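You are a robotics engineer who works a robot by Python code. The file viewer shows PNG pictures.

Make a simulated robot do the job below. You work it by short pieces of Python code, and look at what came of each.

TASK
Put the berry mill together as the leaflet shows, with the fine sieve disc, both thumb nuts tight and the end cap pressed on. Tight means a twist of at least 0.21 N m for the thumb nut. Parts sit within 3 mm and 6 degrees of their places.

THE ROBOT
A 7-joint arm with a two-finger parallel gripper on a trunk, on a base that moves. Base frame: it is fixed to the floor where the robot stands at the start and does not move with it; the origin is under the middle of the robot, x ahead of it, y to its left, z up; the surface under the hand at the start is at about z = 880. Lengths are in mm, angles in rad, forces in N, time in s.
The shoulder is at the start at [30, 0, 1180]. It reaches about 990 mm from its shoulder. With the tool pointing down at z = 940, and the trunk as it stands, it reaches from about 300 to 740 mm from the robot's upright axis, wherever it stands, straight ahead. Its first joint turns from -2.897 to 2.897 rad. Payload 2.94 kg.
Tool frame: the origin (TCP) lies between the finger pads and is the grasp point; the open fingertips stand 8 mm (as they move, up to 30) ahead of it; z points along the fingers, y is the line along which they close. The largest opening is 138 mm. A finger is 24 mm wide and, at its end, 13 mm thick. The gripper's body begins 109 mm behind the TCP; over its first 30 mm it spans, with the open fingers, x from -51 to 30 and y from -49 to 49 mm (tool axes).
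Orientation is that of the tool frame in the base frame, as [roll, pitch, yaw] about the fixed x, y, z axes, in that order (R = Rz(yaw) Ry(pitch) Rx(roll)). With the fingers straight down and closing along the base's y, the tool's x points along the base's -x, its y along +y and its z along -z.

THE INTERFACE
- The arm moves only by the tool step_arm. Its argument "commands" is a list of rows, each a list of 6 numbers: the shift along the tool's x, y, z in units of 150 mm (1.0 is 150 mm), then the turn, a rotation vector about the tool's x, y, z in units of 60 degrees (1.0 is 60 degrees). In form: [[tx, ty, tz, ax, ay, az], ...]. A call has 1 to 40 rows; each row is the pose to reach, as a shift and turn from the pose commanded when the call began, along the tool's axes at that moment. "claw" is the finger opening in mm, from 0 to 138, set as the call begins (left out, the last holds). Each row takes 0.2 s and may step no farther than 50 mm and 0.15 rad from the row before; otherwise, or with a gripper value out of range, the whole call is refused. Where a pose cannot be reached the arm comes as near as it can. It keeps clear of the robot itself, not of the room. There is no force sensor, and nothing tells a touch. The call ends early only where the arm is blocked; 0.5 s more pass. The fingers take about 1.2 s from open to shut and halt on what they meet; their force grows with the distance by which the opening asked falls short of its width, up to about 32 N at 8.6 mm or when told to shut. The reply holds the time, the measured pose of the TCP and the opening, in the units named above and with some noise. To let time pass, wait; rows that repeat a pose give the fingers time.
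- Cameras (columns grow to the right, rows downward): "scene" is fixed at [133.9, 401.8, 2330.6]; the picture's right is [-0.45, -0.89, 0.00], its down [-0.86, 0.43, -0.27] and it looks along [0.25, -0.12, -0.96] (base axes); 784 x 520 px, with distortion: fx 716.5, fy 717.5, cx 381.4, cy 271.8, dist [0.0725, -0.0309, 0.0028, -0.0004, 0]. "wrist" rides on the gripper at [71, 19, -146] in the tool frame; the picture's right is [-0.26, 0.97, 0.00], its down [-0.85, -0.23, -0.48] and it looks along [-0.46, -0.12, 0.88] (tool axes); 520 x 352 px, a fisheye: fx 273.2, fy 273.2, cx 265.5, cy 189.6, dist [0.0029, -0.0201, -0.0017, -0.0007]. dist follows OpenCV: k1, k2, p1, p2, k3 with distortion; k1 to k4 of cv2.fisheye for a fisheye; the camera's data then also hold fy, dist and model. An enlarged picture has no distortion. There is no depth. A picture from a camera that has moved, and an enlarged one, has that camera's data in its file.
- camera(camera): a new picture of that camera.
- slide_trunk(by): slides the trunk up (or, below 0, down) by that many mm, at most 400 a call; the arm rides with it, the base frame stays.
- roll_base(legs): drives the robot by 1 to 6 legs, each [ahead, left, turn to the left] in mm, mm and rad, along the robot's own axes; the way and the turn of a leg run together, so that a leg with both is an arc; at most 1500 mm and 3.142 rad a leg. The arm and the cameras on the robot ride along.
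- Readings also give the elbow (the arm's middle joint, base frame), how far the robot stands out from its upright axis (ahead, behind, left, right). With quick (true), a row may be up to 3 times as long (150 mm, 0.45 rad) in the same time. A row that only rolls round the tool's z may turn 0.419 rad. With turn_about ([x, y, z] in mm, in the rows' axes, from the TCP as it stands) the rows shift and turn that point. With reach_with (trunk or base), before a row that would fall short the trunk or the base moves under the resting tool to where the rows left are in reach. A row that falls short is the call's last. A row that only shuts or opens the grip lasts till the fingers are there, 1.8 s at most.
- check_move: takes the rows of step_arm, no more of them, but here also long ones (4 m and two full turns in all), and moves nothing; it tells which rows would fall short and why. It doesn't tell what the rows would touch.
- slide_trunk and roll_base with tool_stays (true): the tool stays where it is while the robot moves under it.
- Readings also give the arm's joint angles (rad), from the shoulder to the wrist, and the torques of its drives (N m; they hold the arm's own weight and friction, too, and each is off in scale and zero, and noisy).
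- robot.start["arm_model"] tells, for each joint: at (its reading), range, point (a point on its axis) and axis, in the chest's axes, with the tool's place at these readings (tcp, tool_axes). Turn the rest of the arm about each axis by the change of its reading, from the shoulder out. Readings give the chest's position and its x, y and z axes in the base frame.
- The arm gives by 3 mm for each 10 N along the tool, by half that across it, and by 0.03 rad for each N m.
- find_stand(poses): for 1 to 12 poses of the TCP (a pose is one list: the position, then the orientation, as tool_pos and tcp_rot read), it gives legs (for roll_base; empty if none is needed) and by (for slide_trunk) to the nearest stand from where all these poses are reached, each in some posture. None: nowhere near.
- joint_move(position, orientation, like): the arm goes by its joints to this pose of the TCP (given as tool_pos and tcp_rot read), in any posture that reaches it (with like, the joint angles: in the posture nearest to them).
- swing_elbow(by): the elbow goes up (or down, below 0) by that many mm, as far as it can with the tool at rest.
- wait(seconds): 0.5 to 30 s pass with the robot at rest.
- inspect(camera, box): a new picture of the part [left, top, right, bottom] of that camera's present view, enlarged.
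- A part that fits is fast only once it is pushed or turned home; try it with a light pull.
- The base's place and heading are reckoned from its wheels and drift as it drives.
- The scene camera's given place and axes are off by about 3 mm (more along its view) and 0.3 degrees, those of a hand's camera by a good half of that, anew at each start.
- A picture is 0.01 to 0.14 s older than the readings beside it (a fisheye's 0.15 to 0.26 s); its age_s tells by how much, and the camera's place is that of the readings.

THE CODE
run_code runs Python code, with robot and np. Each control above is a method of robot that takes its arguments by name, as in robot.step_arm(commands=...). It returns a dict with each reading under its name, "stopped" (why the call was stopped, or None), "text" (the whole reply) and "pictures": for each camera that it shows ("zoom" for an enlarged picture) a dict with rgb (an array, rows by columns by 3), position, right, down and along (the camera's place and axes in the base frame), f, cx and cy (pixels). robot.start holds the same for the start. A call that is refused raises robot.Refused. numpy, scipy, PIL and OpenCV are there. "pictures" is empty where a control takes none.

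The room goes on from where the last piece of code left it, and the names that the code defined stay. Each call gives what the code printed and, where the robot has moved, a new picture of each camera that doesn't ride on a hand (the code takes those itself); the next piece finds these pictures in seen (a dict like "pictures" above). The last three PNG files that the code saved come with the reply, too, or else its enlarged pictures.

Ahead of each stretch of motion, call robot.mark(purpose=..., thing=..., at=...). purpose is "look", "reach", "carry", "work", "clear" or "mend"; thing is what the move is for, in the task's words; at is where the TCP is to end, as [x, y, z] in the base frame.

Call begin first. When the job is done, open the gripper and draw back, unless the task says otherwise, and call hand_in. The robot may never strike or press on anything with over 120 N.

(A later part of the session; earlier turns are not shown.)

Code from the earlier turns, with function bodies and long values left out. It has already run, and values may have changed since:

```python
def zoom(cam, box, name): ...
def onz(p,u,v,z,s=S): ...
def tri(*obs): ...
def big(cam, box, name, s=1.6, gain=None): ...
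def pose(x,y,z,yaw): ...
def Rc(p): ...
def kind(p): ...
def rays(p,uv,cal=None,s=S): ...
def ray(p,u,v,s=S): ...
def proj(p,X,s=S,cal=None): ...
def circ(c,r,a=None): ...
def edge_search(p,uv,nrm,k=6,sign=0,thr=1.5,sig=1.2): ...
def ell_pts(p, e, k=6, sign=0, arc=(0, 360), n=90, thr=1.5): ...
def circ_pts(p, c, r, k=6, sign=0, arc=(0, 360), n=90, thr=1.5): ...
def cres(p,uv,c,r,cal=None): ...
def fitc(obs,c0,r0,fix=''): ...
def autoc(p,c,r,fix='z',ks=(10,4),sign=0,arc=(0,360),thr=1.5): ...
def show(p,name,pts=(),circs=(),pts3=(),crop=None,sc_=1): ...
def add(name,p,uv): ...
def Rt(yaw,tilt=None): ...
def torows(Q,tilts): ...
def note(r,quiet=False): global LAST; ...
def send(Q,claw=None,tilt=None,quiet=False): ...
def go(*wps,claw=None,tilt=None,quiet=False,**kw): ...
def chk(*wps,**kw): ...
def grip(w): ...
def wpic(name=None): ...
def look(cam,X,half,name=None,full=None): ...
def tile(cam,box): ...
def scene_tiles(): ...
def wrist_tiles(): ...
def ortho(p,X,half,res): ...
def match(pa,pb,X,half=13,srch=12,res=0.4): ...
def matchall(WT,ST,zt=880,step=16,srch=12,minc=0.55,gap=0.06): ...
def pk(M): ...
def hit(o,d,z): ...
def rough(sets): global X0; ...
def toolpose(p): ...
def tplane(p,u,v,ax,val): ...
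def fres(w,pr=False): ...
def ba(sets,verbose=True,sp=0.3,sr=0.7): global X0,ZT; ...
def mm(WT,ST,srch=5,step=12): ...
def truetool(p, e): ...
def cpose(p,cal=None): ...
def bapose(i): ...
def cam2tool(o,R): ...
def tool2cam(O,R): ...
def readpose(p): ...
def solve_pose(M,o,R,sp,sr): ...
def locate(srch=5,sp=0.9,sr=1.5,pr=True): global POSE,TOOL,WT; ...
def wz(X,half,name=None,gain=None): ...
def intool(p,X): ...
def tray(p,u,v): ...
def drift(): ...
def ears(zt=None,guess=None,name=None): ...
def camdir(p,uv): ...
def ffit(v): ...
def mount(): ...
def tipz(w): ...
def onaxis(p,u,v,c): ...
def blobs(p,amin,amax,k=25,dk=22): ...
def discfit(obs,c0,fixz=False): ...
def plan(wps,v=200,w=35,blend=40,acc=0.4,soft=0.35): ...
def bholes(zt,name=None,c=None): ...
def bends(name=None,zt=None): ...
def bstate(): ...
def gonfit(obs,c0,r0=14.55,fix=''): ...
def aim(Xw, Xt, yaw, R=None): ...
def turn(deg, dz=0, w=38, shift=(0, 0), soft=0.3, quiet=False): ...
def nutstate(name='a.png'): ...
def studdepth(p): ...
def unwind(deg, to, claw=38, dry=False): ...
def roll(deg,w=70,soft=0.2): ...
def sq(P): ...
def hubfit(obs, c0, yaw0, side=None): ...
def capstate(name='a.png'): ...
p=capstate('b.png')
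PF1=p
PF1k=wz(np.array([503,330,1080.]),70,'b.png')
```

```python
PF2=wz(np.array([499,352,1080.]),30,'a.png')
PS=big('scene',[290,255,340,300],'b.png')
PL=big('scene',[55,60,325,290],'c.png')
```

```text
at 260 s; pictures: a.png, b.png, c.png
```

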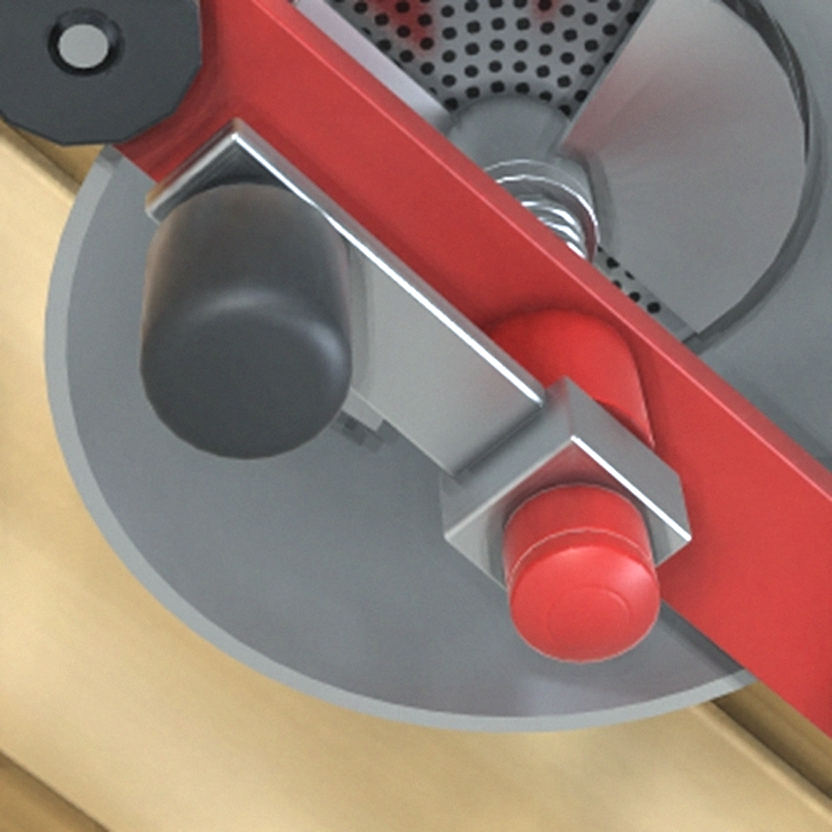

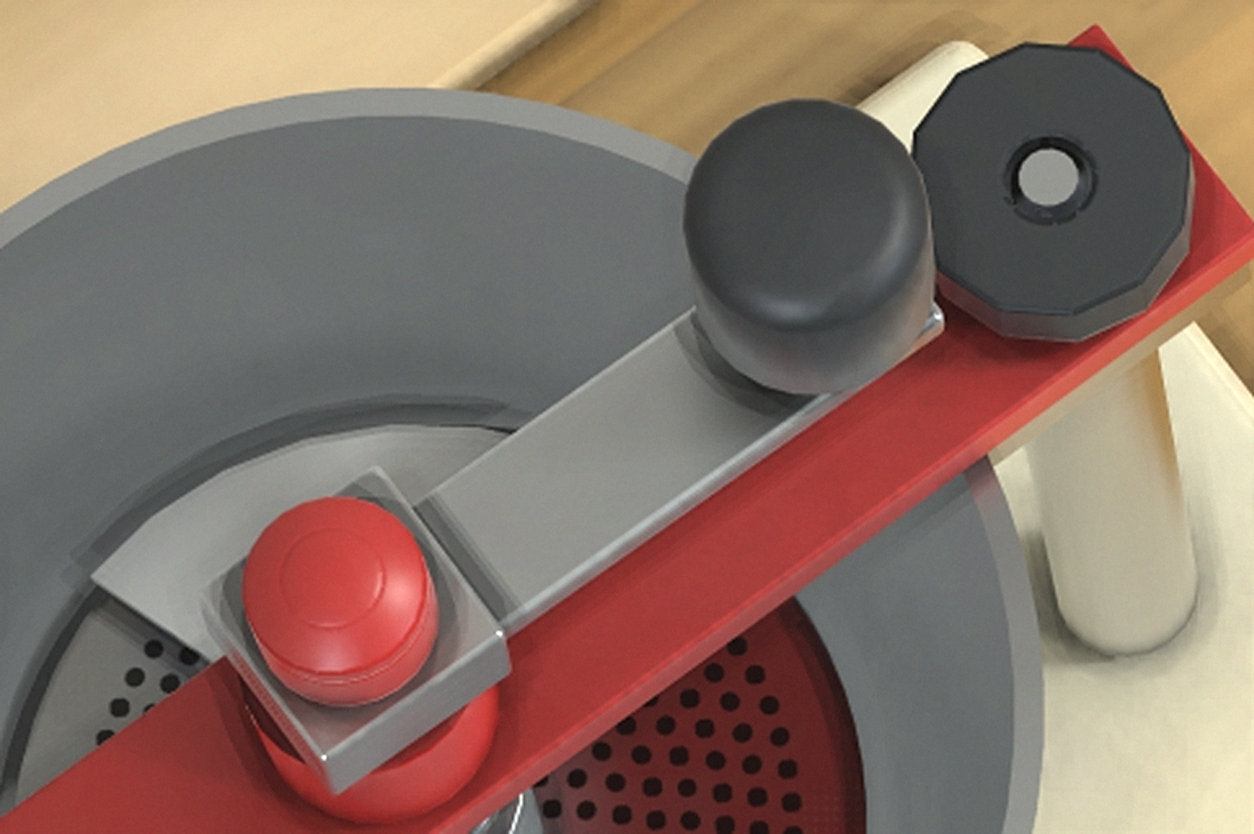

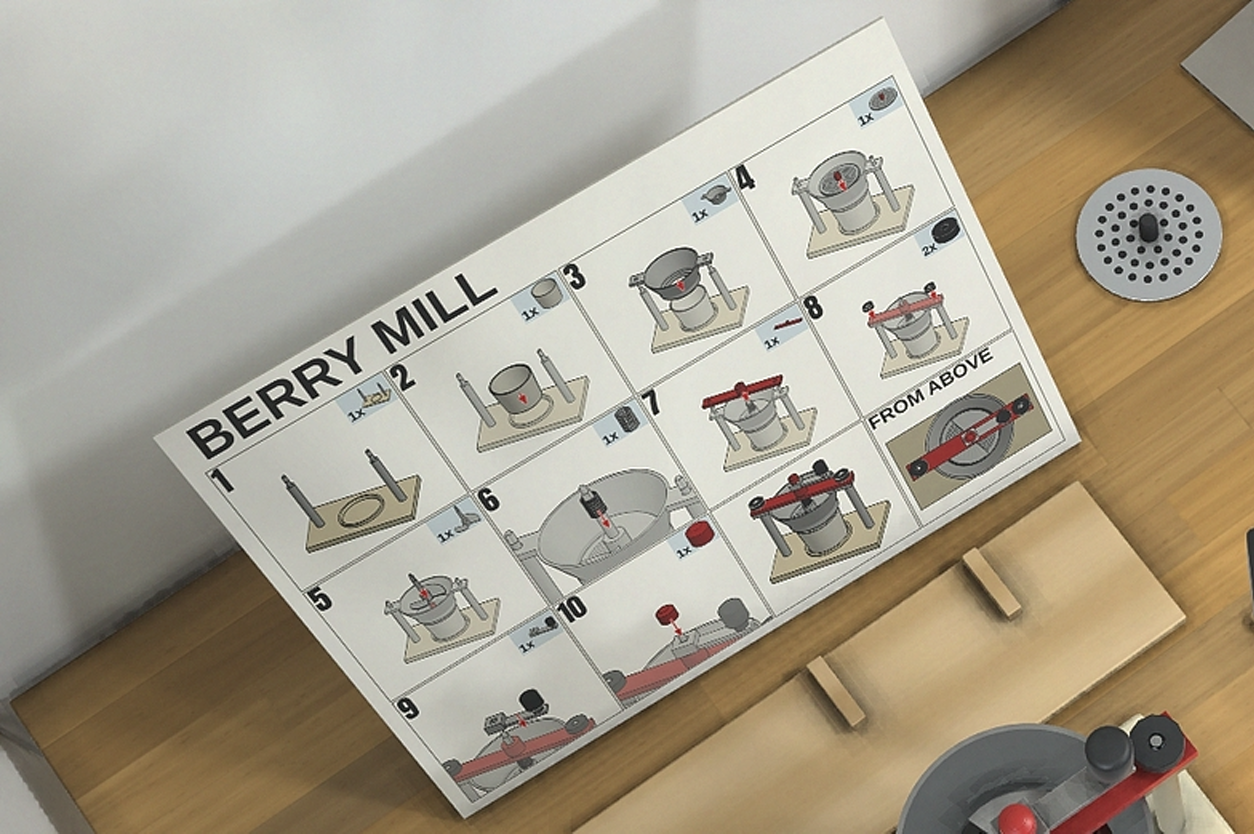

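```python
A=tri((PF1,386,189),(PF2,541,402),(PS,509,614)); B=tri((PF1k,438,343),(PF2,237,137),(PS,940,316))
print(A,B); d=B[0]-A[0]; print('arm slope deg',np.degrees(np.arctan2(d[2],np.hypot(*d[:2]))),'heading',np.degrees(np.arctan2(d[1],d[0])))
A=tri((PF1k,731,619),(PF2,541,402)); B=tri((PF1k,438,343),(PF2,237,137))
print(A,B); d=B[0]-A[0]; print('arm slope deg (wrist only)',np.degrees(np.arctan2(d[2],np.hypot(*d[:2]))),'heading',np.degrees(np.arctan2(d[1],d[0])))
# hub corners: x along arm (toward -y), y to its left (= +x world)
hubfit([(PF1,[(190,445),(430,212),(678,447),None]),(PF2,[(446,537),(575,438),(688,539),None]),(PS,[(376,468),(500,634),(325,759),(202,596)])],np.array([493.4,379.8,1078.4]),281)
print('cap crown',tri((PF1,446,553),(PF2,586,613),(PS,334,575)))
print('bridge heading',np.degrees(np.arctan2(298.2-465.2,508.8-477.25)))
```

```text
(array([ 488.25,  366.35, 1071.11]), [0.82, 0.58, 0.62]) (array([ 498.25,  314.9 , 1067.52]), [0.53, 0.21, 0.43])
arm slope deg -3.920841088927755 heading -79.00834579564602
(array([ 488.83,  367.92, 1067.95]), [0.11, 0.11]) (array([ 498.57,  315.3 , 1066.68]), [0.26, 0.26])
arm slope deg (wrist only) -1.357377457692834 heading -79.51896726760383
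c [ 493.64  379.95 1078.76] roll,pitch(down+),yaw [ -1.36   0.55 280.39] side 21.04 sd [0.12 0.49 0.56] res 0.099
cap crown (array([ 493.25,  380.18, 1093.87]), [0.52, 0.4, 0.32])
bridge heading -79.30164889125412
at 260 s; pictures: none, as the robot has not moved
```

Request:
hand_in()

```text
Handed in.
```

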